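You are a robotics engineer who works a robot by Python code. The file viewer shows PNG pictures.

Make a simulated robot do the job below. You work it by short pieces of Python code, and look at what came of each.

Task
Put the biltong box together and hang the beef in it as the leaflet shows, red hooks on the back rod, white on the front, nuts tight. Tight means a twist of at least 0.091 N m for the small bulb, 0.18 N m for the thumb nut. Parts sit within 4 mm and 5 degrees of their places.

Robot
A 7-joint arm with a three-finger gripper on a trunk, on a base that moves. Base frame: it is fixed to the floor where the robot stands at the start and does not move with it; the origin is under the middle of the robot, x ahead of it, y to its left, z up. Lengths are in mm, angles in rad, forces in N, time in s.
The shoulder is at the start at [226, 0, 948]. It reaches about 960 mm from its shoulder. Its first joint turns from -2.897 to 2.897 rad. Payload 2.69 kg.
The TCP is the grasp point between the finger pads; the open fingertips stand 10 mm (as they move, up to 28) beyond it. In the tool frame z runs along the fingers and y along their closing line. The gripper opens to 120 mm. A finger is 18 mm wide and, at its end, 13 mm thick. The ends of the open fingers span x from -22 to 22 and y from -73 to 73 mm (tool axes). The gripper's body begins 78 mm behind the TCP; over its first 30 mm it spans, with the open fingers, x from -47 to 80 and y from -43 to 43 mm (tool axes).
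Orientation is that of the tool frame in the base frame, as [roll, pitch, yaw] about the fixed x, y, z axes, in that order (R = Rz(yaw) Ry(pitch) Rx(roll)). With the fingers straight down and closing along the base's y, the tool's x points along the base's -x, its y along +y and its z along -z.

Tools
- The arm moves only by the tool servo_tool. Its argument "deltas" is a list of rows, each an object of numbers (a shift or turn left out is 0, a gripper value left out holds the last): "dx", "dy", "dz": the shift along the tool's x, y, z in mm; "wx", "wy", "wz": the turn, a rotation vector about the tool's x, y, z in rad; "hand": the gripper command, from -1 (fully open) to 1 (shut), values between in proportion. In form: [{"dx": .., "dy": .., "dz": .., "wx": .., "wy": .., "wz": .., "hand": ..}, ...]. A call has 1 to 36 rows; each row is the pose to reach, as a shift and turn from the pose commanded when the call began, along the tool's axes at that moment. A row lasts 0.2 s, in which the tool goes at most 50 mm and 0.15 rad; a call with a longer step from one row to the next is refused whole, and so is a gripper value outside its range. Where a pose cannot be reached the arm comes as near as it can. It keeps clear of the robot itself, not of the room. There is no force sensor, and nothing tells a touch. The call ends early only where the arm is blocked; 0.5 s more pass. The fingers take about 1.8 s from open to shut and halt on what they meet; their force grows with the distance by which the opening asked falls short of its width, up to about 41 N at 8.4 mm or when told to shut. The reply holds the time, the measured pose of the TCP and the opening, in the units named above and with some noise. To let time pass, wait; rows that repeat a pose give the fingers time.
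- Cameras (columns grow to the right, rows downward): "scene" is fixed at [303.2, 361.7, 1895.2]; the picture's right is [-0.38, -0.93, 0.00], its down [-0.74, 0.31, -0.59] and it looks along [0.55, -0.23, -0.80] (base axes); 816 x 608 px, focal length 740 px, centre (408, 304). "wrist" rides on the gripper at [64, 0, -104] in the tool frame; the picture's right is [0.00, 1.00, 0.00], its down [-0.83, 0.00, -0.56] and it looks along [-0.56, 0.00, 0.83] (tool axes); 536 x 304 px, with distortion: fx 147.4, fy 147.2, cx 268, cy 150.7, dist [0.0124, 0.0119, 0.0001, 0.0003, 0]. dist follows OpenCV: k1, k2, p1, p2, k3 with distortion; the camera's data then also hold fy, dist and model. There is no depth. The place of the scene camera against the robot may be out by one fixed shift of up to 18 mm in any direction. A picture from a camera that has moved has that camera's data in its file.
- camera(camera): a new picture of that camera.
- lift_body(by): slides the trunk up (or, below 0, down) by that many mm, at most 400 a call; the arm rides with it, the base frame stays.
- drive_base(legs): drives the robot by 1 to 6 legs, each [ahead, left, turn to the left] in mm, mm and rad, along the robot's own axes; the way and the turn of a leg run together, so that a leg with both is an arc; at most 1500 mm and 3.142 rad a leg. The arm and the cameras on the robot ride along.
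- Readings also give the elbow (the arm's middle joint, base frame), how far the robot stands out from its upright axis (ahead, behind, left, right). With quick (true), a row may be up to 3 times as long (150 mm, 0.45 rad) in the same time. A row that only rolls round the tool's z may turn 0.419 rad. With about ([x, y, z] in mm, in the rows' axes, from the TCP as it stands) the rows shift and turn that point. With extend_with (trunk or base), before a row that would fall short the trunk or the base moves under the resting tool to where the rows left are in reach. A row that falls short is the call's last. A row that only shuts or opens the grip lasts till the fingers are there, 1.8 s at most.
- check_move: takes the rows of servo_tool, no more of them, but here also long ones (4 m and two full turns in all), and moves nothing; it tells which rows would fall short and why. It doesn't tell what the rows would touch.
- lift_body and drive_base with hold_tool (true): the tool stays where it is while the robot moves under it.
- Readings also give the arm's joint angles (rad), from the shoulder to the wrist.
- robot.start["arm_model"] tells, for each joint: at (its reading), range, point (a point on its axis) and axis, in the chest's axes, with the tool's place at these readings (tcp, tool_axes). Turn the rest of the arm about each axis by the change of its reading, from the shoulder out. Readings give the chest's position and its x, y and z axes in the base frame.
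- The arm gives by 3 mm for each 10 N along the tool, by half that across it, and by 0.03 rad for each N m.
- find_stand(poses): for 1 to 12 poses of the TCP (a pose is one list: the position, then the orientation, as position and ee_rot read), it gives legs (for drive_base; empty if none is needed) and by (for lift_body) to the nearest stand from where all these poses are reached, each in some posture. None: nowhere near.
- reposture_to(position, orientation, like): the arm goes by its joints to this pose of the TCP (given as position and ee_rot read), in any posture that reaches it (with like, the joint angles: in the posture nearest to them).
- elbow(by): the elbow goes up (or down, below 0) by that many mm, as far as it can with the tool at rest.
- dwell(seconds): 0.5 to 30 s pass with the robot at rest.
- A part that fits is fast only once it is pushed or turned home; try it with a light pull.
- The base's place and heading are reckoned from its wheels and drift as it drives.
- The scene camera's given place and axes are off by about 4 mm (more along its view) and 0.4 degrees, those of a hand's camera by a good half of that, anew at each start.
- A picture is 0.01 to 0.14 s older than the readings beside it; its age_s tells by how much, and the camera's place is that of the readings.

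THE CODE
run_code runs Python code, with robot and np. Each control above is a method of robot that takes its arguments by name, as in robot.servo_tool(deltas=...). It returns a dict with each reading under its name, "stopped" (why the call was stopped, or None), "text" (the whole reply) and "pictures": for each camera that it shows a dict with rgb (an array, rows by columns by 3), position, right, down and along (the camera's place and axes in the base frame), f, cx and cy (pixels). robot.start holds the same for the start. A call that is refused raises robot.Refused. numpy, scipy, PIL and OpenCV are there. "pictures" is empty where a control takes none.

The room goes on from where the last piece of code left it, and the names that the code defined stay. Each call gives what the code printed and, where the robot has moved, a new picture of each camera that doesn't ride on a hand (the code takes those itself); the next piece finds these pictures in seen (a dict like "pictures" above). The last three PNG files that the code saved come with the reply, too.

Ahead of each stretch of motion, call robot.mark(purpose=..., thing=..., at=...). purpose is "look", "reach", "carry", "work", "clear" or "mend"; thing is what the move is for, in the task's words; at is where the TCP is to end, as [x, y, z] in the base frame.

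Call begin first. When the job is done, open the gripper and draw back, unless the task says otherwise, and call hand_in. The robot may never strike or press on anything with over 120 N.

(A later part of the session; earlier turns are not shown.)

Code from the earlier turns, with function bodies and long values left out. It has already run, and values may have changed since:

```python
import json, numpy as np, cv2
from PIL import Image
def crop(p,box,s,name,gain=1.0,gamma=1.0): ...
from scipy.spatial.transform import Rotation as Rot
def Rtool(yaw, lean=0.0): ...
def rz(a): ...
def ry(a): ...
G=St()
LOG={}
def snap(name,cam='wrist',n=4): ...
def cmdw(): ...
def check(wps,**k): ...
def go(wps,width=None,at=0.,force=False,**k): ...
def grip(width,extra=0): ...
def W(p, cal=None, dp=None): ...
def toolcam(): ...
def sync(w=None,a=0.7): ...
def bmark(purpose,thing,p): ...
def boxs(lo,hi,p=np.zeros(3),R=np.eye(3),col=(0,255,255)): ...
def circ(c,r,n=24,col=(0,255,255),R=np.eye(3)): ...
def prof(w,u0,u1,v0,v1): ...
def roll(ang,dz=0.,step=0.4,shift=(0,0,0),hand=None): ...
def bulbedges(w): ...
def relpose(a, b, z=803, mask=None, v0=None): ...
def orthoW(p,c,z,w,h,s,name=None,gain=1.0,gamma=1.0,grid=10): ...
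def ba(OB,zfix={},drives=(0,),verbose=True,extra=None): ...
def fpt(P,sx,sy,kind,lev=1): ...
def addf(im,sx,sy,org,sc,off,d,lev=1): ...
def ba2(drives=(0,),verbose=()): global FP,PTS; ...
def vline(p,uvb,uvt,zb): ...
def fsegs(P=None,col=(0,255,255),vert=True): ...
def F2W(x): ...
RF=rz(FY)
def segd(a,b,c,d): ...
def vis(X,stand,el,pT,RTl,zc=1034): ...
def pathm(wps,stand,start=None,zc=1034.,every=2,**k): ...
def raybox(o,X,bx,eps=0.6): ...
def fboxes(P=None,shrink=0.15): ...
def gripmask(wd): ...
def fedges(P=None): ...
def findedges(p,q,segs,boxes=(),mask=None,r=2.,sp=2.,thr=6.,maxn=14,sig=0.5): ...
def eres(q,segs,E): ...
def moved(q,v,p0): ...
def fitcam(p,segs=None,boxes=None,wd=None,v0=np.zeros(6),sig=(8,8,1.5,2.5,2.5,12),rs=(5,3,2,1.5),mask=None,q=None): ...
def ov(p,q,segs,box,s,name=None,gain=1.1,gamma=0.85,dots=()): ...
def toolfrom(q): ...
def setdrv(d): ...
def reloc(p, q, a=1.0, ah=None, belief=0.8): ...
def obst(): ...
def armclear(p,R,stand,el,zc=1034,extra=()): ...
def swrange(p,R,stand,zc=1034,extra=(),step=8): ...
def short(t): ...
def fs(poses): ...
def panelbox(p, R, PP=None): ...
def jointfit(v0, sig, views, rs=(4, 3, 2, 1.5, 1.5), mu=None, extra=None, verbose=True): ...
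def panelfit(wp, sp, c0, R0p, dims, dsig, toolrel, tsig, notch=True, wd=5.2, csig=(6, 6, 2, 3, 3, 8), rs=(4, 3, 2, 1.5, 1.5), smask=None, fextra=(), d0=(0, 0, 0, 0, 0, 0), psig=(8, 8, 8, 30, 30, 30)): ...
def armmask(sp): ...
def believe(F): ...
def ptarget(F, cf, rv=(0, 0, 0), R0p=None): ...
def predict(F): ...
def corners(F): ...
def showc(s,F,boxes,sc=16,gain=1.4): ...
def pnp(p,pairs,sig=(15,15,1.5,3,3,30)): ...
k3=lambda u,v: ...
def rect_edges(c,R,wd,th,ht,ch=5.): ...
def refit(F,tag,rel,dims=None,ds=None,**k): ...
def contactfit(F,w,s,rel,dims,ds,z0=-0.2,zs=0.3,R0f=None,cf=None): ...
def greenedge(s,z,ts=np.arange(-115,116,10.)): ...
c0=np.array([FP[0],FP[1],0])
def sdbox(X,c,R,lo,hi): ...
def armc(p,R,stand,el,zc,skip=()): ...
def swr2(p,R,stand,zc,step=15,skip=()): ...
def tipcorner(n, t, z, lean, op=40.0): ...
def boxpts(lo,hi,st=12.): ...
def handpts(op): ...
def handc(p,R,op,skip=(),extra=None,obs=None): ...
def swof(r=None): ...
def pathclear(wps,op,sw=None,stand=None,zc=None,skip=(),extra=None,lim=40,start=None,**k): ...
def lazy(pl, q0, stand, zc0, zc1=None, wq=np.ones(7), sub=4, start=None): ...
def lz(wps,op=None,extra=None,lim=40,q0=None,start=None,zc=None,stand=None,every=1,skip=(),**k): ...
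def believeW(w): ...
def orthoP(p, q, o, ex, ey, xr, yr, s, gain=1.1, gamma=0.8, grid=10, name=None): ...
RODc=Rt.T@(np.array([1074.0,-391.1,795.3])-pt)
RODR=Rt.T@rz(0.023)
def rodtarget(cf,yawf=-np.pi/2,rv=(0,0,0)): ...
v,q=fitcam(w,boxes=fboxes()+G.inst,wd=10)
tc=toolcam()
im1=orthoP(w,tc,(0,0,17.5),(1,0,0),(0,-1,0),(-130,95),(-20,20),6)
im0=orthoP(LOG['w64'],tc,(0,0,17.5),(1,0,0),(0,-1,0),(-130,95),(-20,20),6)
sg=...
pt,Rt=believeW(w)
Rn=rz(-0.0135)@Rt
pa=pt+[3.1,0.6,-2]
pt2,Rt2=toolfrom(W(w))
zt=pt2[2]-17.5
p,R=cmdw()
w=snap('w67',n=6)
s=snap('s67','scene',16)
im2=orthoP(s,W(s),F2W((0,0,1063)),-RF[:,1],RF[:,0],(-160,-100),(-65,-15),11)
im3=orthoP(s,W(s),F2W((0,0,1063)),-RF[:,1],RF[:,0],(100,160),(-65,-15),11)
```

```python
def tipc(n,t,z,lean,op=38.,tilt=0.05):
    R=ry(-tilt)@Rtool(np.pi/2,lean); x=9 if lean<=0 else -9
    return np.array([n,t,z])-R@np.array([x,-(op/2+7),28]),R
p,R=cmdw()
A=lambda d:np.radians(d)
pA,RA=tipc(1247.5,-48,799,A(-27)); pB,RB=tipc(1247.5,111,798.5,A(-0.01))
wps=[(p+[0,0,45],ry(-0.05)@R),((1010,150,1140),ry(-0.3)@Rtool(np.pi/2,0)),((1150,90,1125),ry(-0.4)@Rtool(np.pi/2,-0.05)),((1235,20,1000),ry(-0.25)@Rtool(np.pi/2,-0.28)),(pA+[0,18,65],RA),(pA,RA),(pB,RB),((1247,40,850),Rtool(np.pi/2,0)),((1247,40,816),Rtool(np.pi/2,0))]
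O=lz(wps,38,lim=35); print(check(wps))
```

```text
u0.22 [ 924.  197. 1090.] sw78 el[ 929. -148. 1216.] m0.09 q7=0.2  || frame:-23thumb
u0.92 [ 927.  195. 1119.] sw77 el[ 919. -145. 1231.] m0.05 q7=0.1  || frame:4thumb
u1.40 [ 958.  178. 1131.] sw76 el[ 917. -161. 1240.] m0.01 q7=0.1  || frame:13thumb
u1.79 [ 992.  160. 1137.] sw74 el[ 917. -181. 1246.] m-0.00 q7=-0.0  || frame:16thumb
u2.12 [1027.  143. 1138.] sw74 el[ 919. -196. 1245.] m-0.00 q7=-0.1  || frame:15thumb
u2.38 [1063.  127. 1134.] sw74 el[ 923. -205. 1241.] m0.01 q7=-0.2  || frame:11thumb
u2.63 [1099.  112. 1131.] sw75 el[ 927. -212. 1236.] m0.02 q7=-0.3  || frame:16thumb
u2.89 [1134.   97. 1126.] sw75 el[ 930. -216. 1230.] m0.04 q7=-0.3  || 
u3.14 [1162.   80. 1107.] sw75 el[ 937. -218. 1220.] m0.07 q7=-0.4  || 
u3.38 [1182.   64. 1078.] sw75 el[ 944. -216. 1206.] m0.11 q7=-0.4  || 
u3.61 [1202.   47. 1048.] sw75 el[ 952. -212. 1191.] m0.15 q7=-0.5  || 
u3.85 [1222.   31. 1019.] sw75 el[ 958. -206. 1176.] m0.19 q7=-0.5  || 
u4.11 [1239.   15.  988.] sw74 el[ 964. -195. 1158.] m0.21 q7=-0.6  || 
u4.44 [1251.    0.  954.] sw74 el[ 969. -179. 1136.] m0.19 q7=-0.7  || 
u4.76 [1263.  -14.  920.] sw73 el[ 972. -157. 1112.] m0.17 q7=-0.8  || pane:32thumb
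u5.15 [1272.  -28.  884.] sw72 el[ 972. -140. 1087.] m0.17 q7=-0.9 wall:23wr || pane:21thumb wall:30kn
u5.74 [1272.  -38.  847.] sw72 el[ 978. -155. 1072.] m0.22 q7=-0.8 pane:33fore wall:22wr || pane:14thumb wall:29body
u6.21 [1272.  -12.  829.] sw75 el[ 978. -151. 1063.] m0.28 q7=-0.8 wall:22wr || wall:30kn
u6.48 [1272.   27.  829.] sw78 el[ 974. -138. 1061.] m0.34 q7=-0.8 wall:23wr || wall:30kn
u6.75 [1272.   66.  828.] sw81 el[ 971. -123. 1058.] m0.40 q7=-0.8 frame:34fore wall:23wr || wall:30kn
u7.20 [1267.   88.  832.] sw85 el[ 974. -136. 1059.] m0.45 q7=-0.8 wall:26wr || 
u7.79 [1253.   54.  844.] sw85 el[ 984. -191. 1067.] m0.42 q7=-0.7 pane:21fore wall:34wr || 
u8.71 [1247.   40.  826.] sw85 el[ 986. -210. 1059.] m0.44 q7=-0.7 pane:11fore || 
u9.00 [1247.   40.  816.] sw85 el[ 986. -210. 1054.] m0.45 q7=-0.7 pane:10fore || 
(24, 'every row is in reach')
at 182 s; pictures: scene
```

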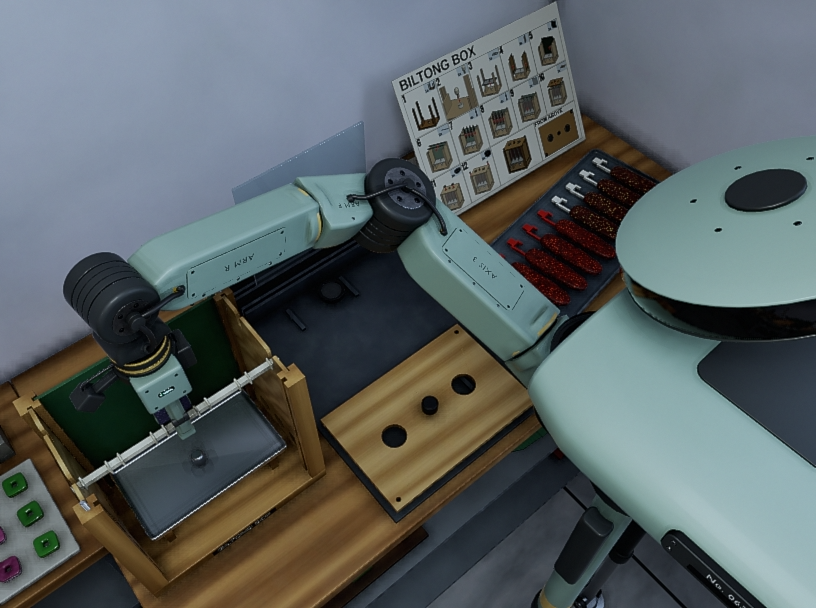

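```python
bmark('reach','second rod',pA)
wps=[(p+[0,0,47],ry(-0.07)@R),((1010,152,1145),ry(-0.38)@Rtool(np.pi/2,0)),((1150,90,1128),ry(-0.45)@Rtool(np.pi/2,-0.05)),((1235,20,1000),ry(-0.25)@Rtool(np.pi/2,-0.28)),(pA+[0,20,75],RA),(pA+[0,6,38],RA,0.6)]
r=go(wps,width=38,at=1.0)
w=snap('w68',n=12); s=snap('s68','scene',16); sync(w)
crop(w,(0,0,536,304),2.6,'a.png',1.4,0.7)
Image.fromarray(np.vstack([orthoW(w,(1240,-50),z,160,120,5,gain=1.8,gamma=0.6,grid=10) for z in (799,820)])).save('b.png')
```

```text
t=185.5 stop=None TCP(w)=[1274.4  -36.4  870.1] zax=[ 0.044 -0.459 -0.887] yaw=1.541 grip=38.0 q=[-0.141  1.695 -1.787  0.571 -1.721  1.831 -0.888] elbow(w)=[ 971. -140. 1073.] chestz=1037 base=[454.5, -100.5, 0.31]
   meas-cmd [2.4 0.9 2.8] [-0.005 -0.001 -0.003]
   read-cmd [2.4 0.9 2.8]  cam-cmd [ 1.4 -1.6  1.8] [-0.005 -0.003 -0.006]
at 186 s; pictures: scene, a.png, b.png
```

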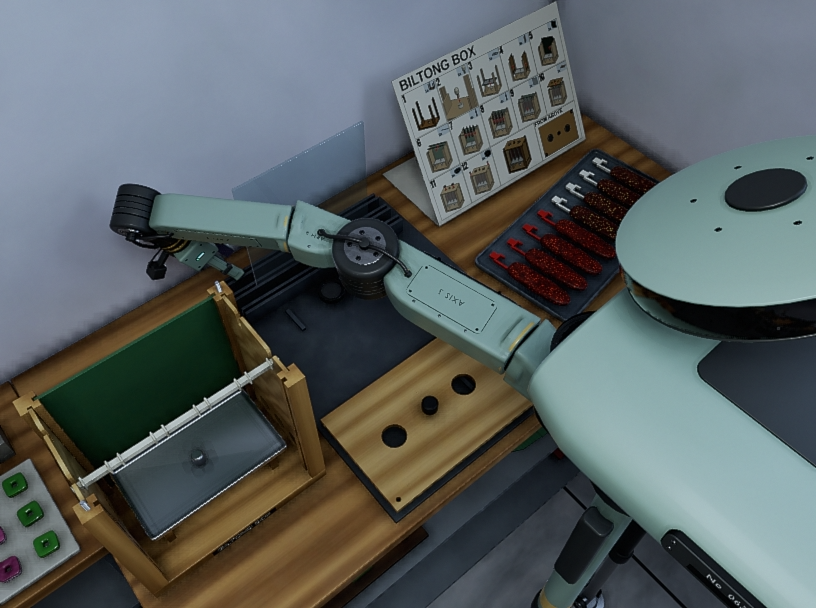

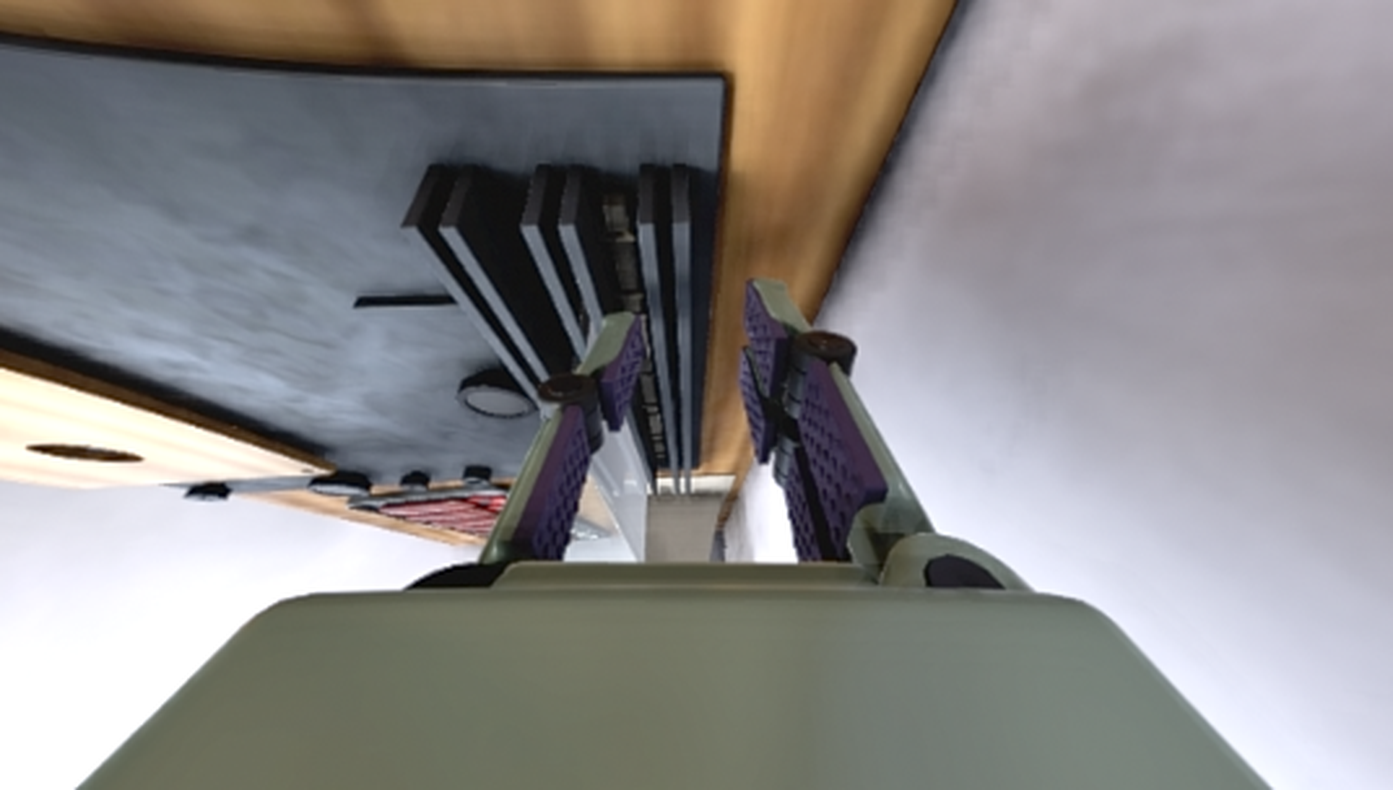

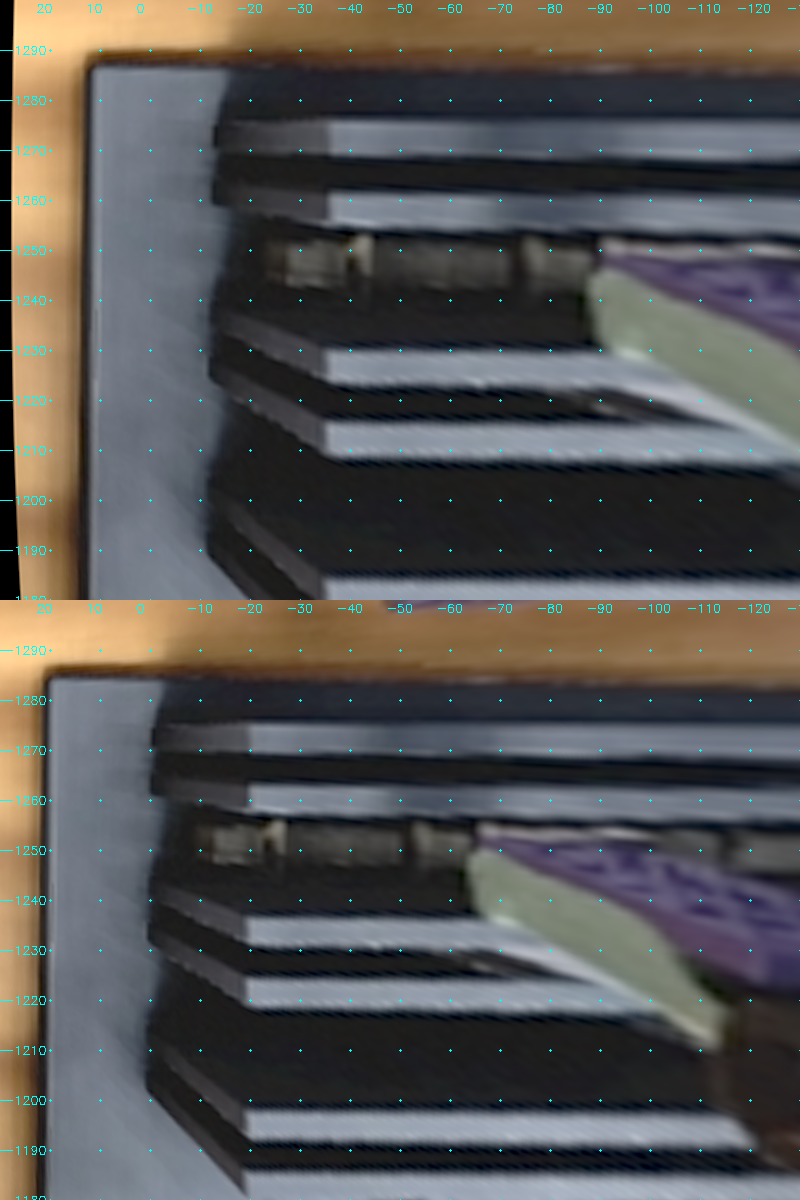

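```python
tc=toolcam()
orthoP(w,tc,(9,0,0),(0,1,0),(0,0,1),(-55,5),(-30,40),14,gain=1.5,gamma=0.7,grid=5,name='a.png')
pt,Rt=toolfrom(W(w)); print(pt, pt+Rt@np.array([9,-19,28]), pt+Rt@np.array([9,-33,28]))
# rack heights from two views
Image.fromarray(np.vstack([orthoW(LOG[k],(1240,-50),820,160,90,6,gain=1.8,gamma=0.6,grid=10) for k in ('w68','w50')])).save('b.png')
```

```text
[1273.415  -38.882  869.059] [1255.945  -43.609  839.085] [1241.965  -43.528  838.346]
at 186 s; pictures: a.png, b.png
```

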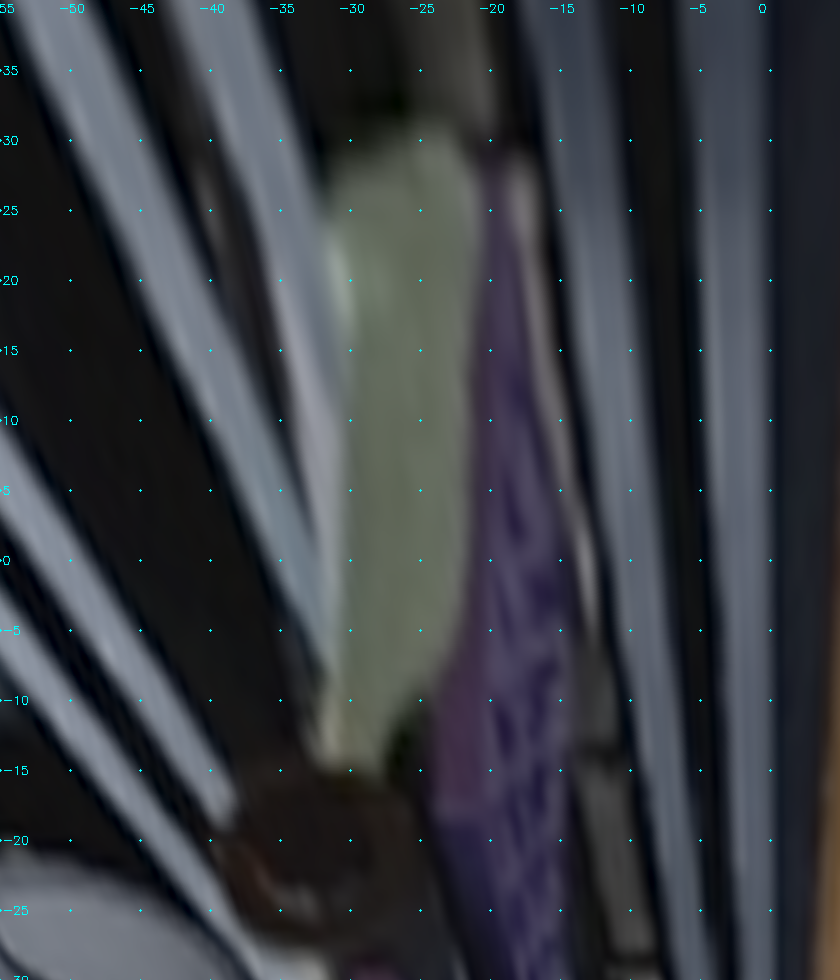

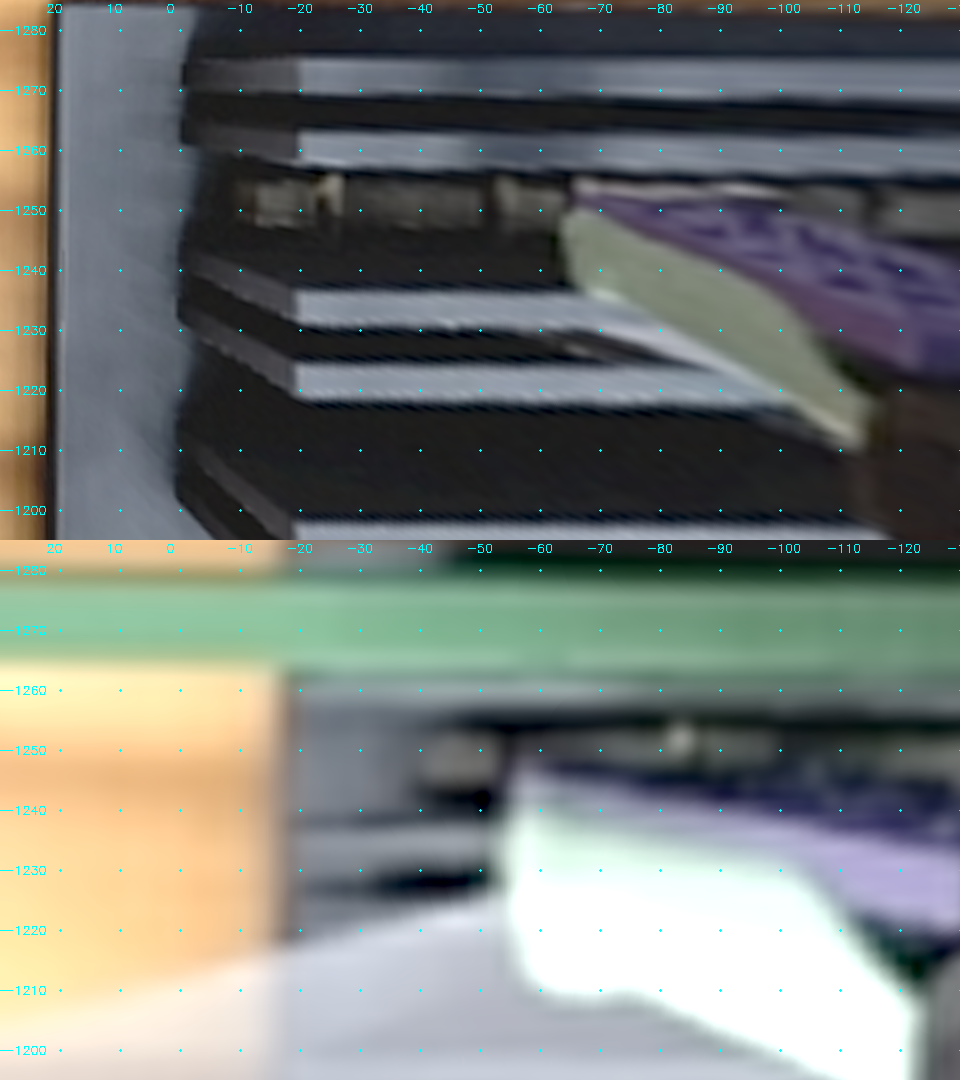

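```python
TH=np.array([9,-25.3,28.5])
def tipc(n,t,z,lean,tilt=0.045):
    R=ry(-tilt)@Rtool(np.pi/2,lean); return np.array([n,t,z])-R@TH,R
pt,Rt=believeW(w)
pA,RA=tipc(1247.3,-51,799.2,A(-27))
r=go([(pA+[0,1,27],RA),(pA+[0,0,6],RA),(pA,RA,0.4)],v=12.,blend=4)
w=snap('w69',n=12); pt,Rt=toolfrom(W(w)); print(pt+Rt@TH)
crop(w,(180,20,330,200),6,'a.png',1.8,0.6)
Image.fromarray(np.vstack([orthoW(w,(1245,-50),z,120,70,8,gain=2,gamma=0.55,grid=10) for z in (799,820)])).save('b.png')
```

```text
t=187.1 stop=None TCP(w)=[1271.   -45.2  830.7] zax=[ 0.042 -0.451 -0.891] yaw=1.552 grip=37.5 q=[-0.082  1.653 -1.792  0.67  -1.723  1.787 -0.836] elbow(w)=[ 978. -162. 1059.] chestz=1037 base=[454.5, -100.4, 0.31]
   meas-cmd [-0.3  0.9  0.9] [ 0.003 -0.     0.005]
[1246.902  -50.201  800.884]
at 187 s; pictures: scene, a.png, b.png
```

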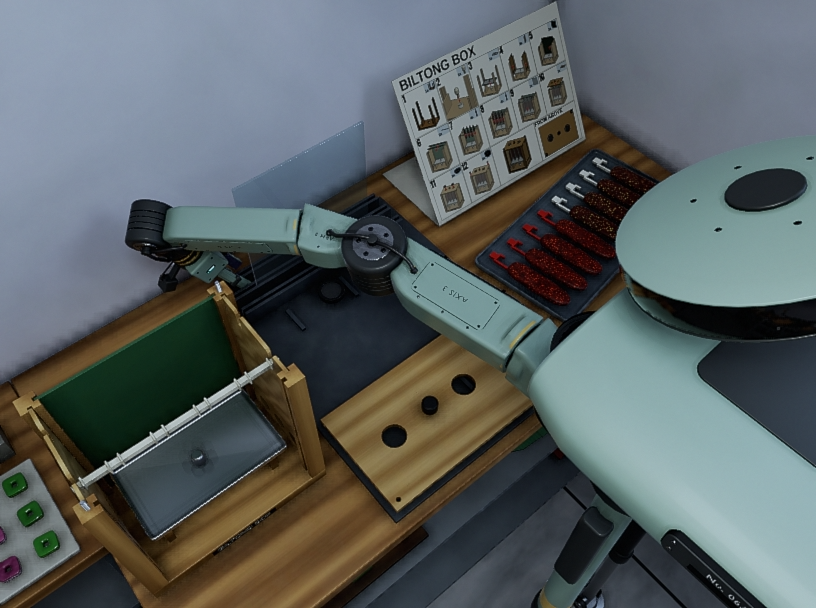

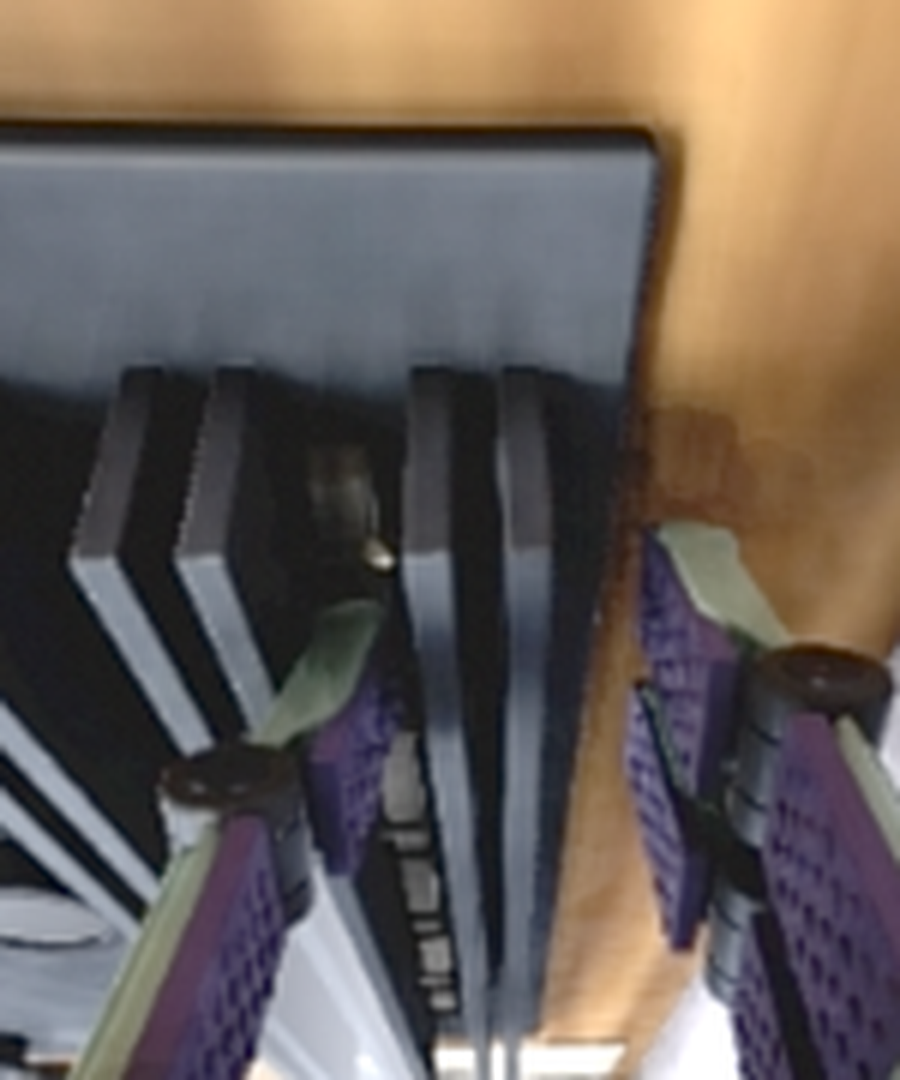

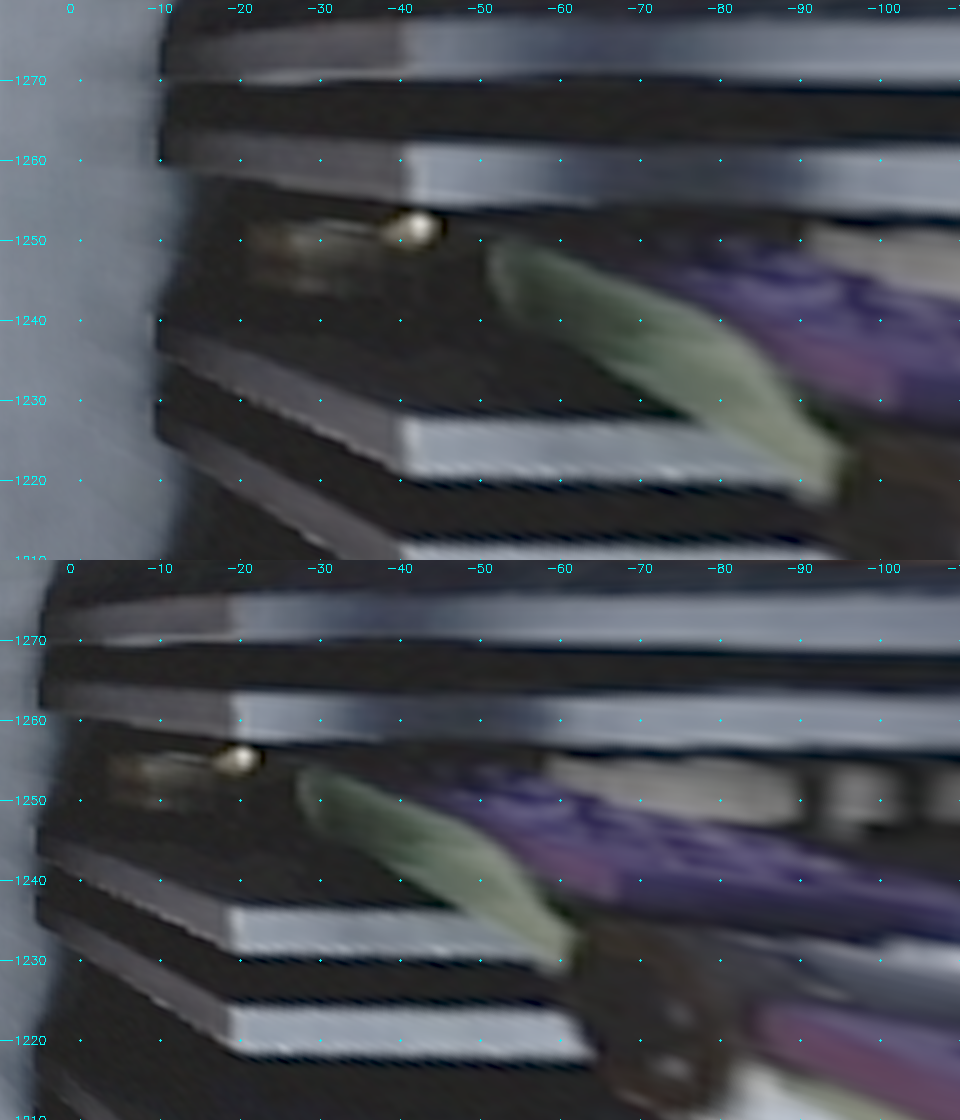

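```python
bmark('work','second rod',tipc(1247.3,125,798,0)[0])
p1,R1=tipc(1247.3,5,798.8,A(-19))
r=go([(p1,R1)],v=12.)
w=snap('w70',n=12); pt,Rt=toolfrom(W(w)); print(pt+Rt@TH)
crop(w,(180,20,330,200),6,'a.png',1.4,0.7)
orthoW(w,(1245,-20),799,160,70,8,'b.png',gain=1.4,gamma=0.7,grid=10)
```

```text
t=189.0 stop=None TCP(w)=[1271.1    6.6  829.4] zax=[ 0.043 -0.327 -0.944] yaw=1.564 grip=38.0 q=[-0.168  1.639 -1.735  0.548 -1.677  1.731 -0.864] elbow(w)=[ 969. -129. 1051.] chestz=1037 base=[454.4, -100.4, 0.31]
   meas-cmd [-0.2  0.8 -0.4] [-0.002  0.002  0.008]
[1245.803    3.915  799.202]
at 189 s; pictures: scene, a.png, b.png
```

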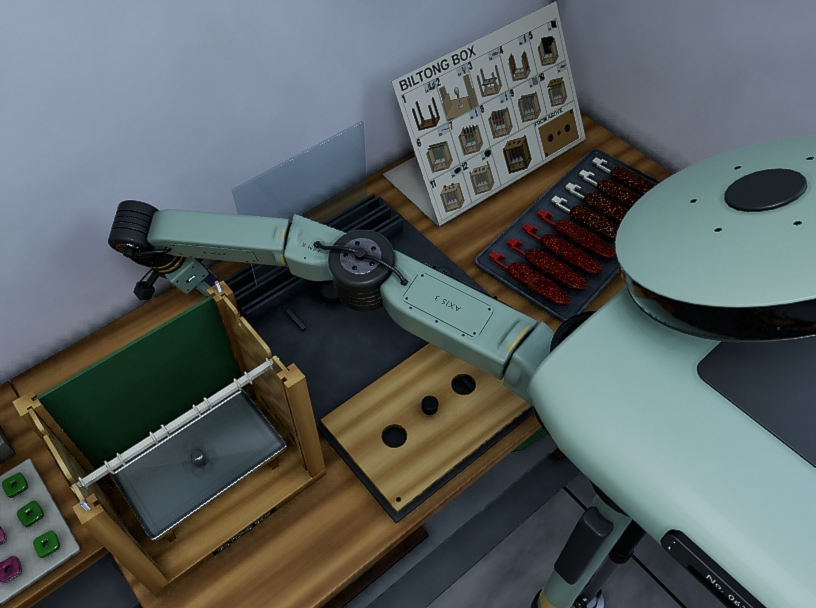

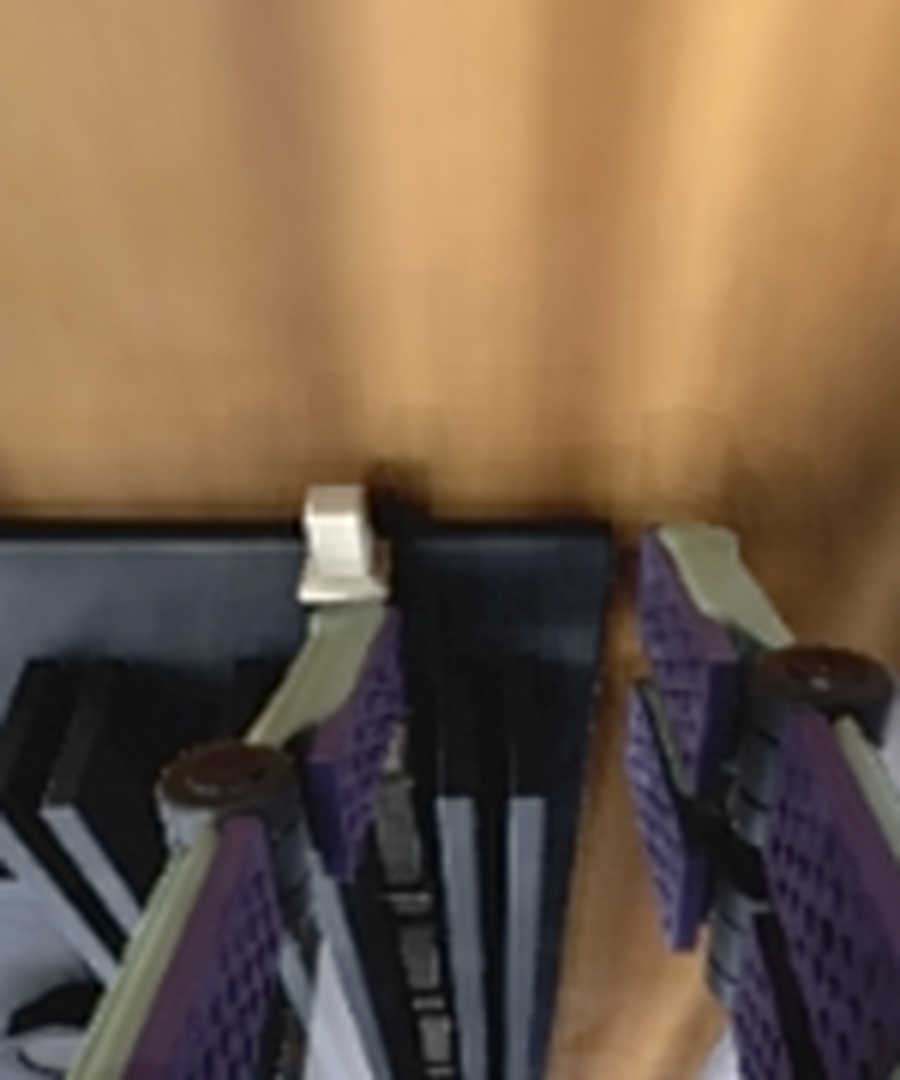

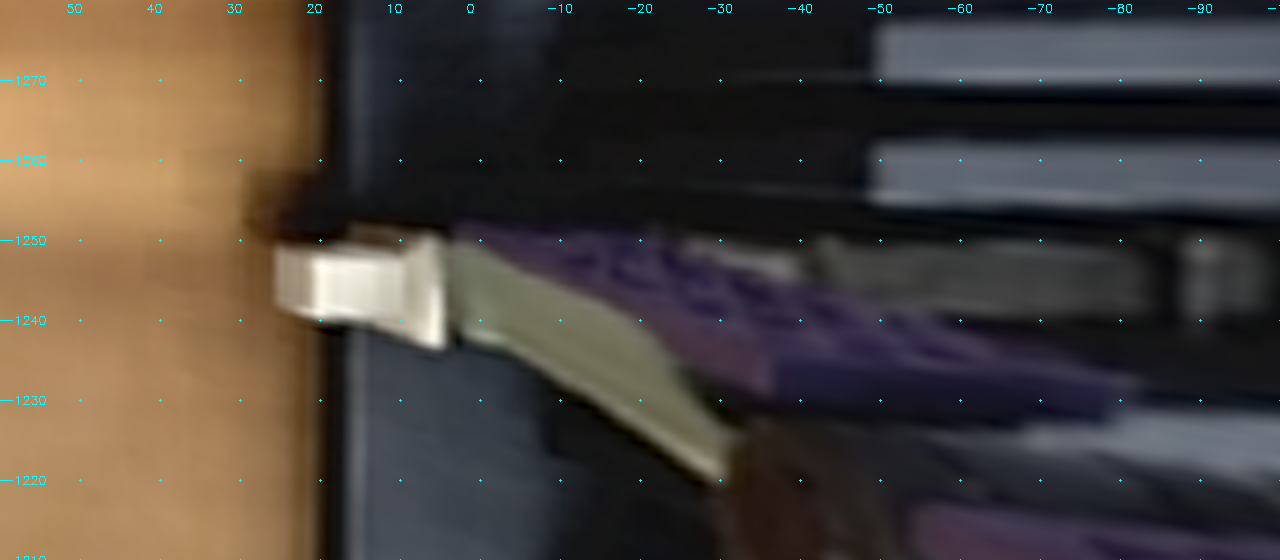

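```python
p1,R1=tipc(1247.6,25,797.6,A(-16)); p2,R2=tipc(1247.6,121,797.3,A(0))
r=go([(p1,R1),(p2,R2)],v=20.,blend=6)
w=snap('w71',n=8); pt,Rt=toolfrom(W(w)); print(pt+Rt@TH)
orthoW(w,(1245,60),798,220,70,6,'b.png',gain=1.1,gamma=0.8,grid=10)
```

```text
t=191.1 stop=None TCP(w)=[1269.1  111.9  825.8] zax=[ 0.044 -0.001 -0.999] yaw=1.574 grip=38.0 q=[-0.361  1.609 -1.597  0.225 -1.562  1.564 -0.967] elbow(w)=[ 942.  -66. 1048.] chestz=1036 base=[454.4, -100.4, 0.31]
   meas-cmd [-2.5 -0.1 -1.1] [-0.001  0.001  0.004]
[1244.31   120.871  795.681]
at 191 s; pictures: scene, b.png
```

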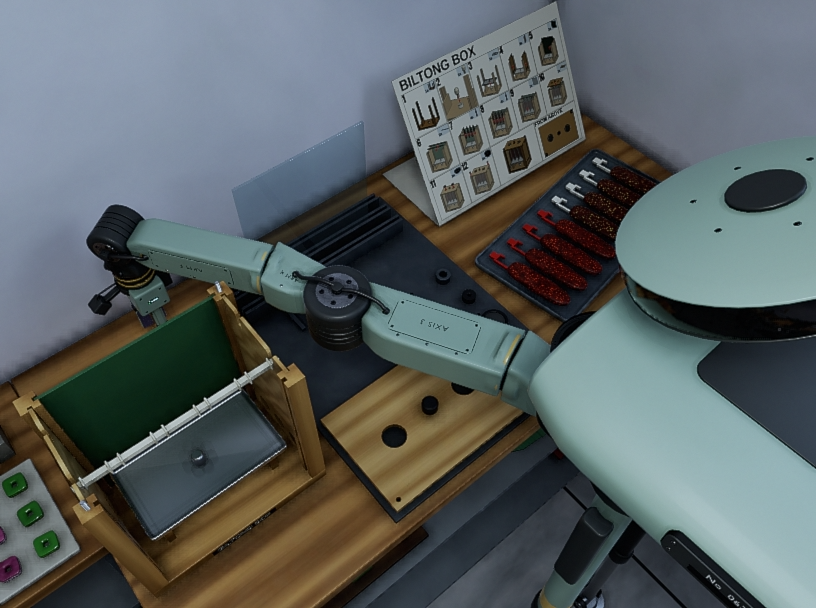

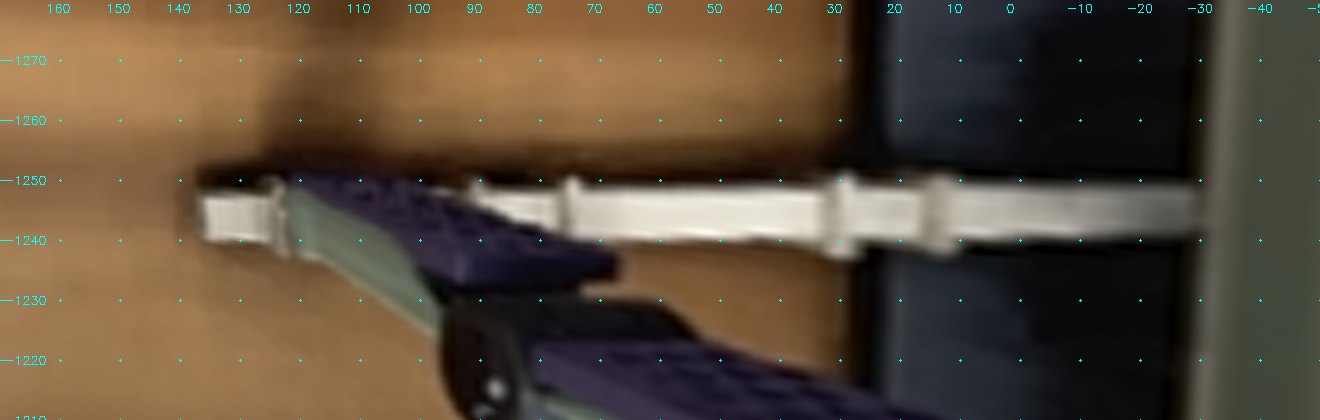

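```python
believeW(w); p,R=cmdw()
bmark('reach','second rod',(1244.5,52.7,816))
Rv=Rtool(np.pi/2+0.005,0)
wps=[(p+[-2,-4,14],R),((1246,58,842),Rv),((1244.5,52.7,833),Rv,0.6)]
O=lz(wps,30,v=22.,blend=10)
r=go(wps,width=24,at=0.9,v=22.,blend=10)
w=snap('w72',n=10); pt,Rt=toolfrom(W(w)); print(pt)
orthoW(w,(1245,60),801,220,70,6,'b.png',gain=1.1,gamma=0.8,grid=10)
```

```text
u0.35 [1268.  110.  830.] sw88 el[ 963. -101. 1053.] m0.42 q7=-0.9 frame:15fore stud1:33fore wall:27wr || wall:35body
u1.14 [1263.  101.  840.] sw88 el[ 971. -124. 1058.] m0.42 q7=-0.8 frame:30fore wall:29wr || wall:38body
u1.53 [1256.   82.  841.] sw88 el[ 979. -157. 1059.] m0.41 q7=-0.8 wall:33wr || 
u1.91 [1248.   63.  841.] sw88 el[ 983. -185. 1060.] m0.40 q7=-0.7 pane:28fore wall:37wr || 
u2.70 [1245.   54.  836.] sw88 el[ 985. -197. 1058.] m0.41 q7=-0.7 pane:22fore wall:39wr || 
u3.00 [1244.   53.  833.] sw88 el[ 985. -199. 1057.] m0.41 q7=-0.7 pane:21fore wall:39wr || 
t=192.6 stop=None TCP(w)=[1247.5   54.7  834.3] zax=[ 0.001  0.003 -1.   ] yaw=1.581 grip=23.9 q=[ 0.01   1.583 -1.487  0.836 -1.616  1.637 -0.74 ] elbow(w)=[ 981. -195. 1047.] chestz=1039 base=[454.4, -100.4, 0.31]
   meas-cmd [3.  2.  1.3] [ 0.003 -0.001  0.006]
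[1246.054   52.021  834.326]
at 193 s; pictures: scene, b.png
```

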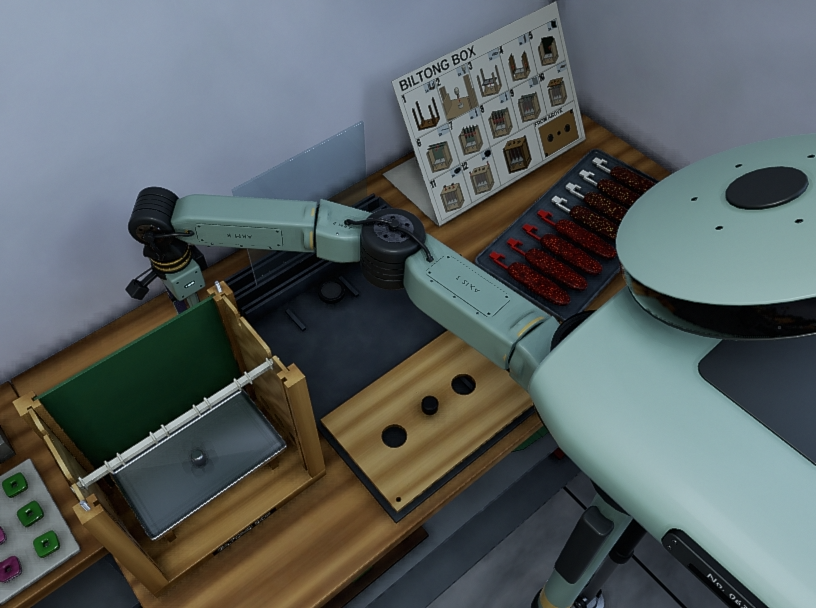

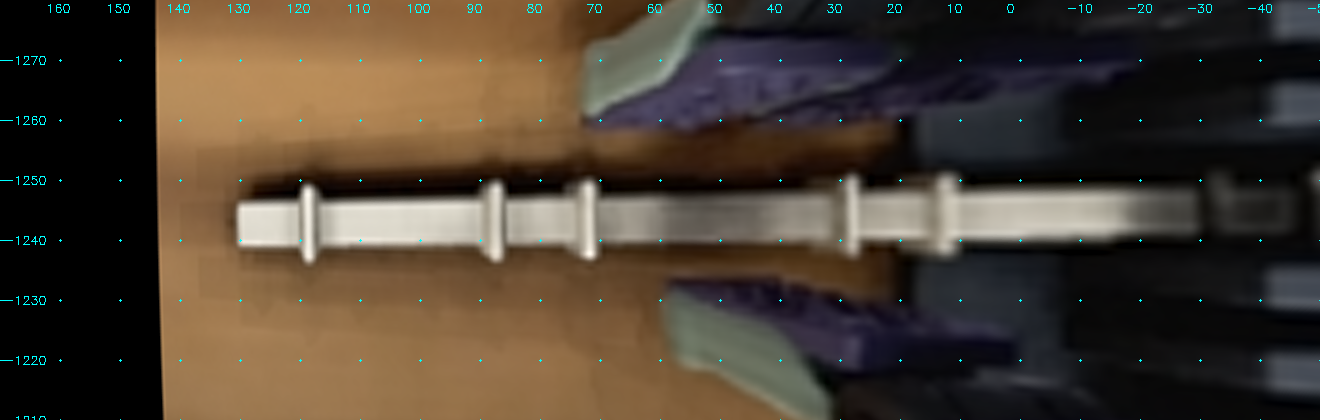

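```python
believeW(w)
Rv=Rtool(np.pi/2+0.014,0)
r=go([((1243.9,50.1,816.8),Rv)],v=8.)
grip(2)
w=snap('w73',n=10); pt,Rt=toolfrom(W(w)); print(pt)
im0=orthoP(LOG['w65'],tc,(0,0,17.5),(1,0,0),(0,-1,0),(-130,95),(-20,20),6); im1=orthoP(w,tc,(0,0,17.5),(1,0,0),(0,-1,0),(-130,95),(-20,20),6,gain=1.3,gamma=0.7)
Image.fromarray(np.vstack([im0,im1])).save('a.png')
```

```text
t=193.8 stop=None TCP(w)=[1245.8   51.3  816.9] zax=[-0.005 -0.003 -1.   ] yaw=1.586 grip=23.9 q=[ 0.014  1.56  -1.501  0.843 -1.625  1.621 -0.737] elbow(w)=[ 981. -193. 1038.] chestz=1039 base=[454.4, -100.5, 0.31]
   meas-cmd [1.9 1.2 0.1] [-0.003  0.005  0.002]
t=194.8 stop=None TCP(w)=[1245.5   51.4  816.7] zax=[-0.008 -0.002 -1.   ] yaw=1.576 grip=10.4 q=[ 0.014  1.559 -1.501  0.843 -1.623  1.621 -0.73 ] elbow(w)=[ 981. -193. 1038.] chestz=1039 base=[454.4, -100.5, 0.31]
[1244.478   50.279  815.625]
at 195 s; pictures: scene, a.png
```

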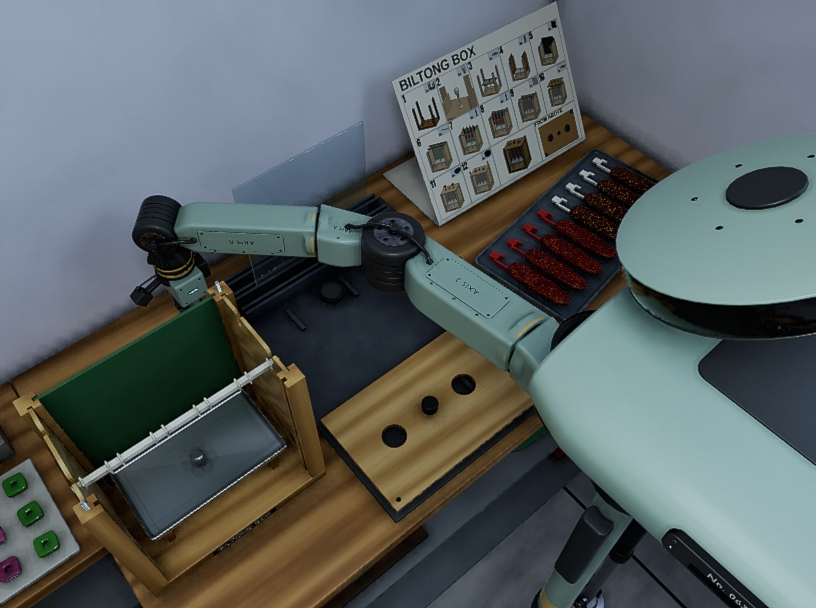

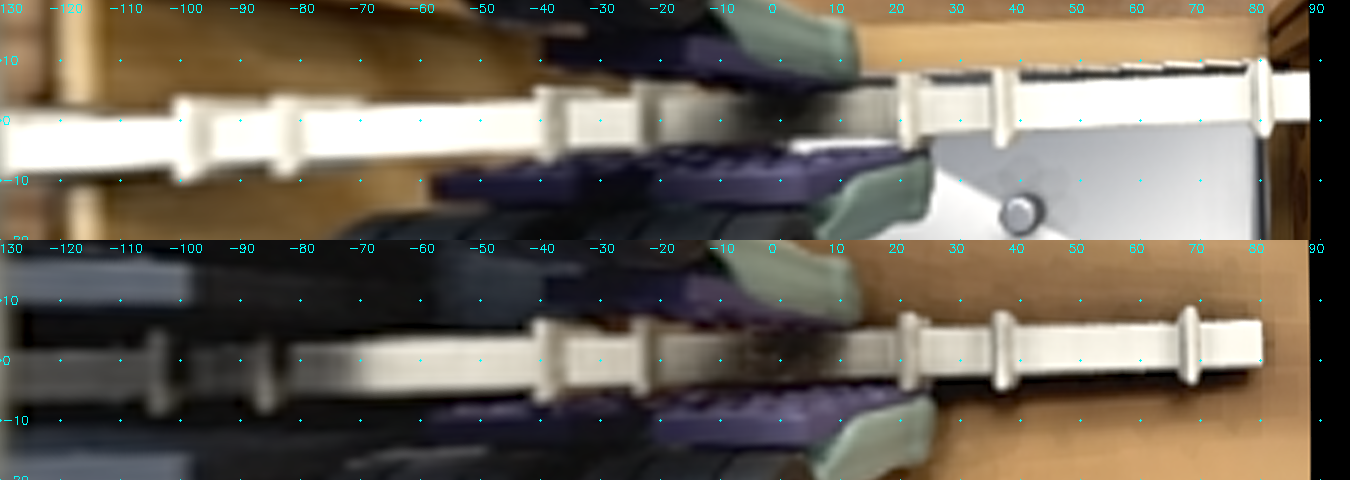

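```python
pt,Rt=believeW(w)
RODR=Rot.from_rotvec((0,0,-0.035)).as_matrix()@np.diag([1.,-1,-1]); 
RODR=Rot.from_rotvec((0,-0.022,0)).as_matrix()@RODR
RODc=np.array([0,-0.7,21.0])+RODR@np.array([-59.5,0,0]); print(RODc, (Rt@RODR)[:,0])
load=RODc+boxpts((-143,-7,-7),(143,7,7),8)@RODR.T
ph,Rh=rodtarget((40,0,1097),np.pi/2); print(ph,Rh[:,2])
wps=[(pt+[0,0,55],Rt,0.6),((1252,70,1000),ry(-0.15)@Rt),((1235,80,1135),ry(-0.5)@Rt),((1140,90,1165),ry(-0.58)@Rt),((1035,135,1158),ry(-0.5)@Rh),(ph+[0,-35,12],ry(-0.12)@Rh),(ph,Rh,0.6)]
O=lz(wps,10,load,lim=35); print(check(wps))
```

```text
[-59.449   1.382  19.692] [-0.039  0.999 -0.025]
[1004.449  253.071 1117.995] [ 0.001  0.022 -1.   ]
u0.11 [1244.   50.  821.] sw94 el[ 986. -199. 1039.] m0.37 q7=-0.7 pane:19fore || pane:15load
u0.43 [1244.   50.  839.] sw94 el[ 985. -198. 1048.] m0.35 q7=-0.7 pane:19fore || pane:15load
u0.85 [1245.   51.  862.] sw94 el[ 985. -196. 1060.] m0.32 q7=-0.7 pane:23fore || pane:15load
u1.20 [1246.   54.  896.] sw93 el[ 983. -193. 1078.] m0.30 q7=-0.7  || pane:17load
u1.49 [1248.   60.  934.] sw93 el[ 980. -188. 1098.] m0.28 q7=-0.7  || pane:20load
u1.79 [1250.   66.  973.] sw92 el[ 974. -180. 1118.] m0.26 q7=-0.7  || pane:23load
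u2.09 [1250.   71. 1012.] sw91 el[ 969. -177. 1138.] m0.26 q7=-0.7  || pane:23load
u2.37 [1246.   74. 1050.] sw89 el[ 964. -188. 1158.] m0.27 q7=-0.6  || pane:20load
u2.66 [1241.   77. 1089.] sw88 el[ 957. -196. 1178.] m0.21 q7=-0.6  || pane:19load
u2.95 [1234.   80. 1127.] sw86 el[ 949. -202. 1197.] m0.16 q7=-0.6  || 
u3.36 [1201.   84. 1146.] sw84 el[ 944. -218. 1210.] m0.12 q7=-0.5  || 
u3.75 [1164.   87. 1157.] sw82 el[ 937. -230. 1221.] m0.09 q7=-0.4  || 
u4.13 [1127.   96. 1164.] sw80 el[ 932. -233. 1230.] m0.06 q7=-0.3  || 
u4.47 [1091.  111. 1162.] sw79 el[ 930. -226. 1233.] m0.05 q7=-0.2  || 
u4.81 [1055.  126. 1159.] sw78 el[ 927. -216. 1237.] m0.04 q7=-0.1  || stud1:25load
u5.19 [1029.  151. 1153.] sw80 el[ 928. -191. 1233.] m0.05 q7=-0.0  || frame:33thumb stud1:19load
u5.52 [1019.  179. 1143.] sw82 el[ 928. -157. 1223.] m0.08 q7=-0.0  || frame:25thumb stud1:16load
u5.86 [1009.  206. 1134.] sw86 el[ 925. -123. 1212.] m0.06 q7=-0.1  || frame:17thumb stud1:27load
u6.37 [1005.  231. 1126.] sw88 el[ 917.  -92. 1203.] m0.04 q7=-0.1  || frame:10thumb stud1:34load
u6.84 [1004.  248. 1120.] sw90 el[ 909.  -70. 1197.] m0.03 q7=-0.1  || frame:6thumb
u7.00 [1004.  253. 1118.] sw90 el[ 906.  -62. 1195.] m0.02 q7=-0.2  || frame:4fing
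(21, 'every row is in reach')
at 195 s; pictures: scene
```

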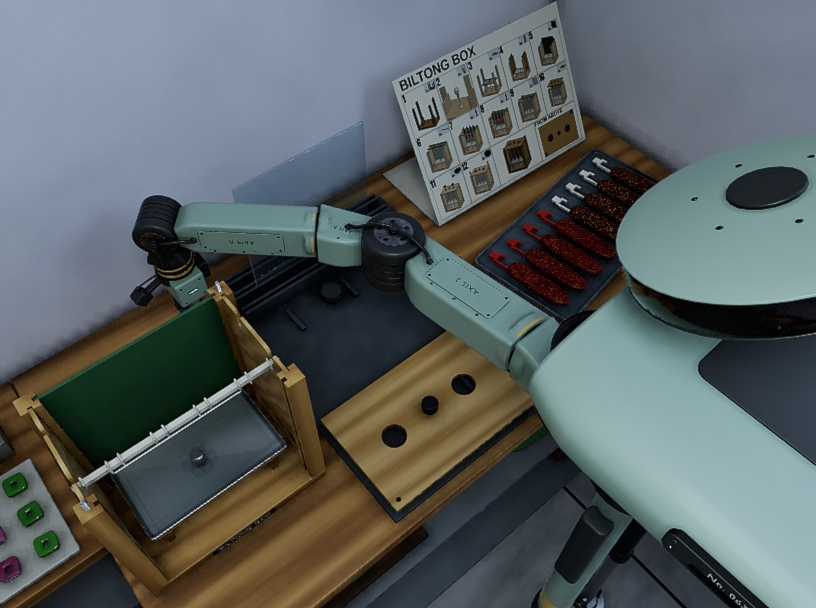

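```python
bmark('carry','second rod',rodtarget((40,0,1060),np.pi/2)[0])
r=go([(pt+[0,1,62],Rt)],v=20.)
w=snap('w74',n=10); sync(w)
im0=orthoP(LOG['w73'],tc,(0,0,17.5),(1,0,0),(0,-1,0),(-130,95),(-20,20),6); im1=orthoP(w,tc,(0,0,17.5),(1,0,0),(0,-1,0),(-130,95),(-20,20),6,gain=1.1,gamma=0.8)
Image.fromarray(np.vstack([im0,im1])).save('a.png')
```

```text
t=196.4 stop=None TCP(w)=[1243.7   53.5  878.2] zax=[-0.006 -0.005 -1.   ] yaw=1.585 grip=10.0 q=[-0.003  1.648 -1.47   0.81  -1.585  1.703 -0.747] elbow(w)=[ 979. -185. 1069.] chestz=1039 base=[454.5, -100.5, 0.31]
   meas-cmd [-0.8  2.2  0.6] [-0.001 -0.002  0.011]
   read-cmd [-0.8  2.2  0.6]  cam-cmd [-0.6  0.4  2.3] [-0.001 -0.001  0.01 ]
at 196 s; pictures: scene, a.png
```

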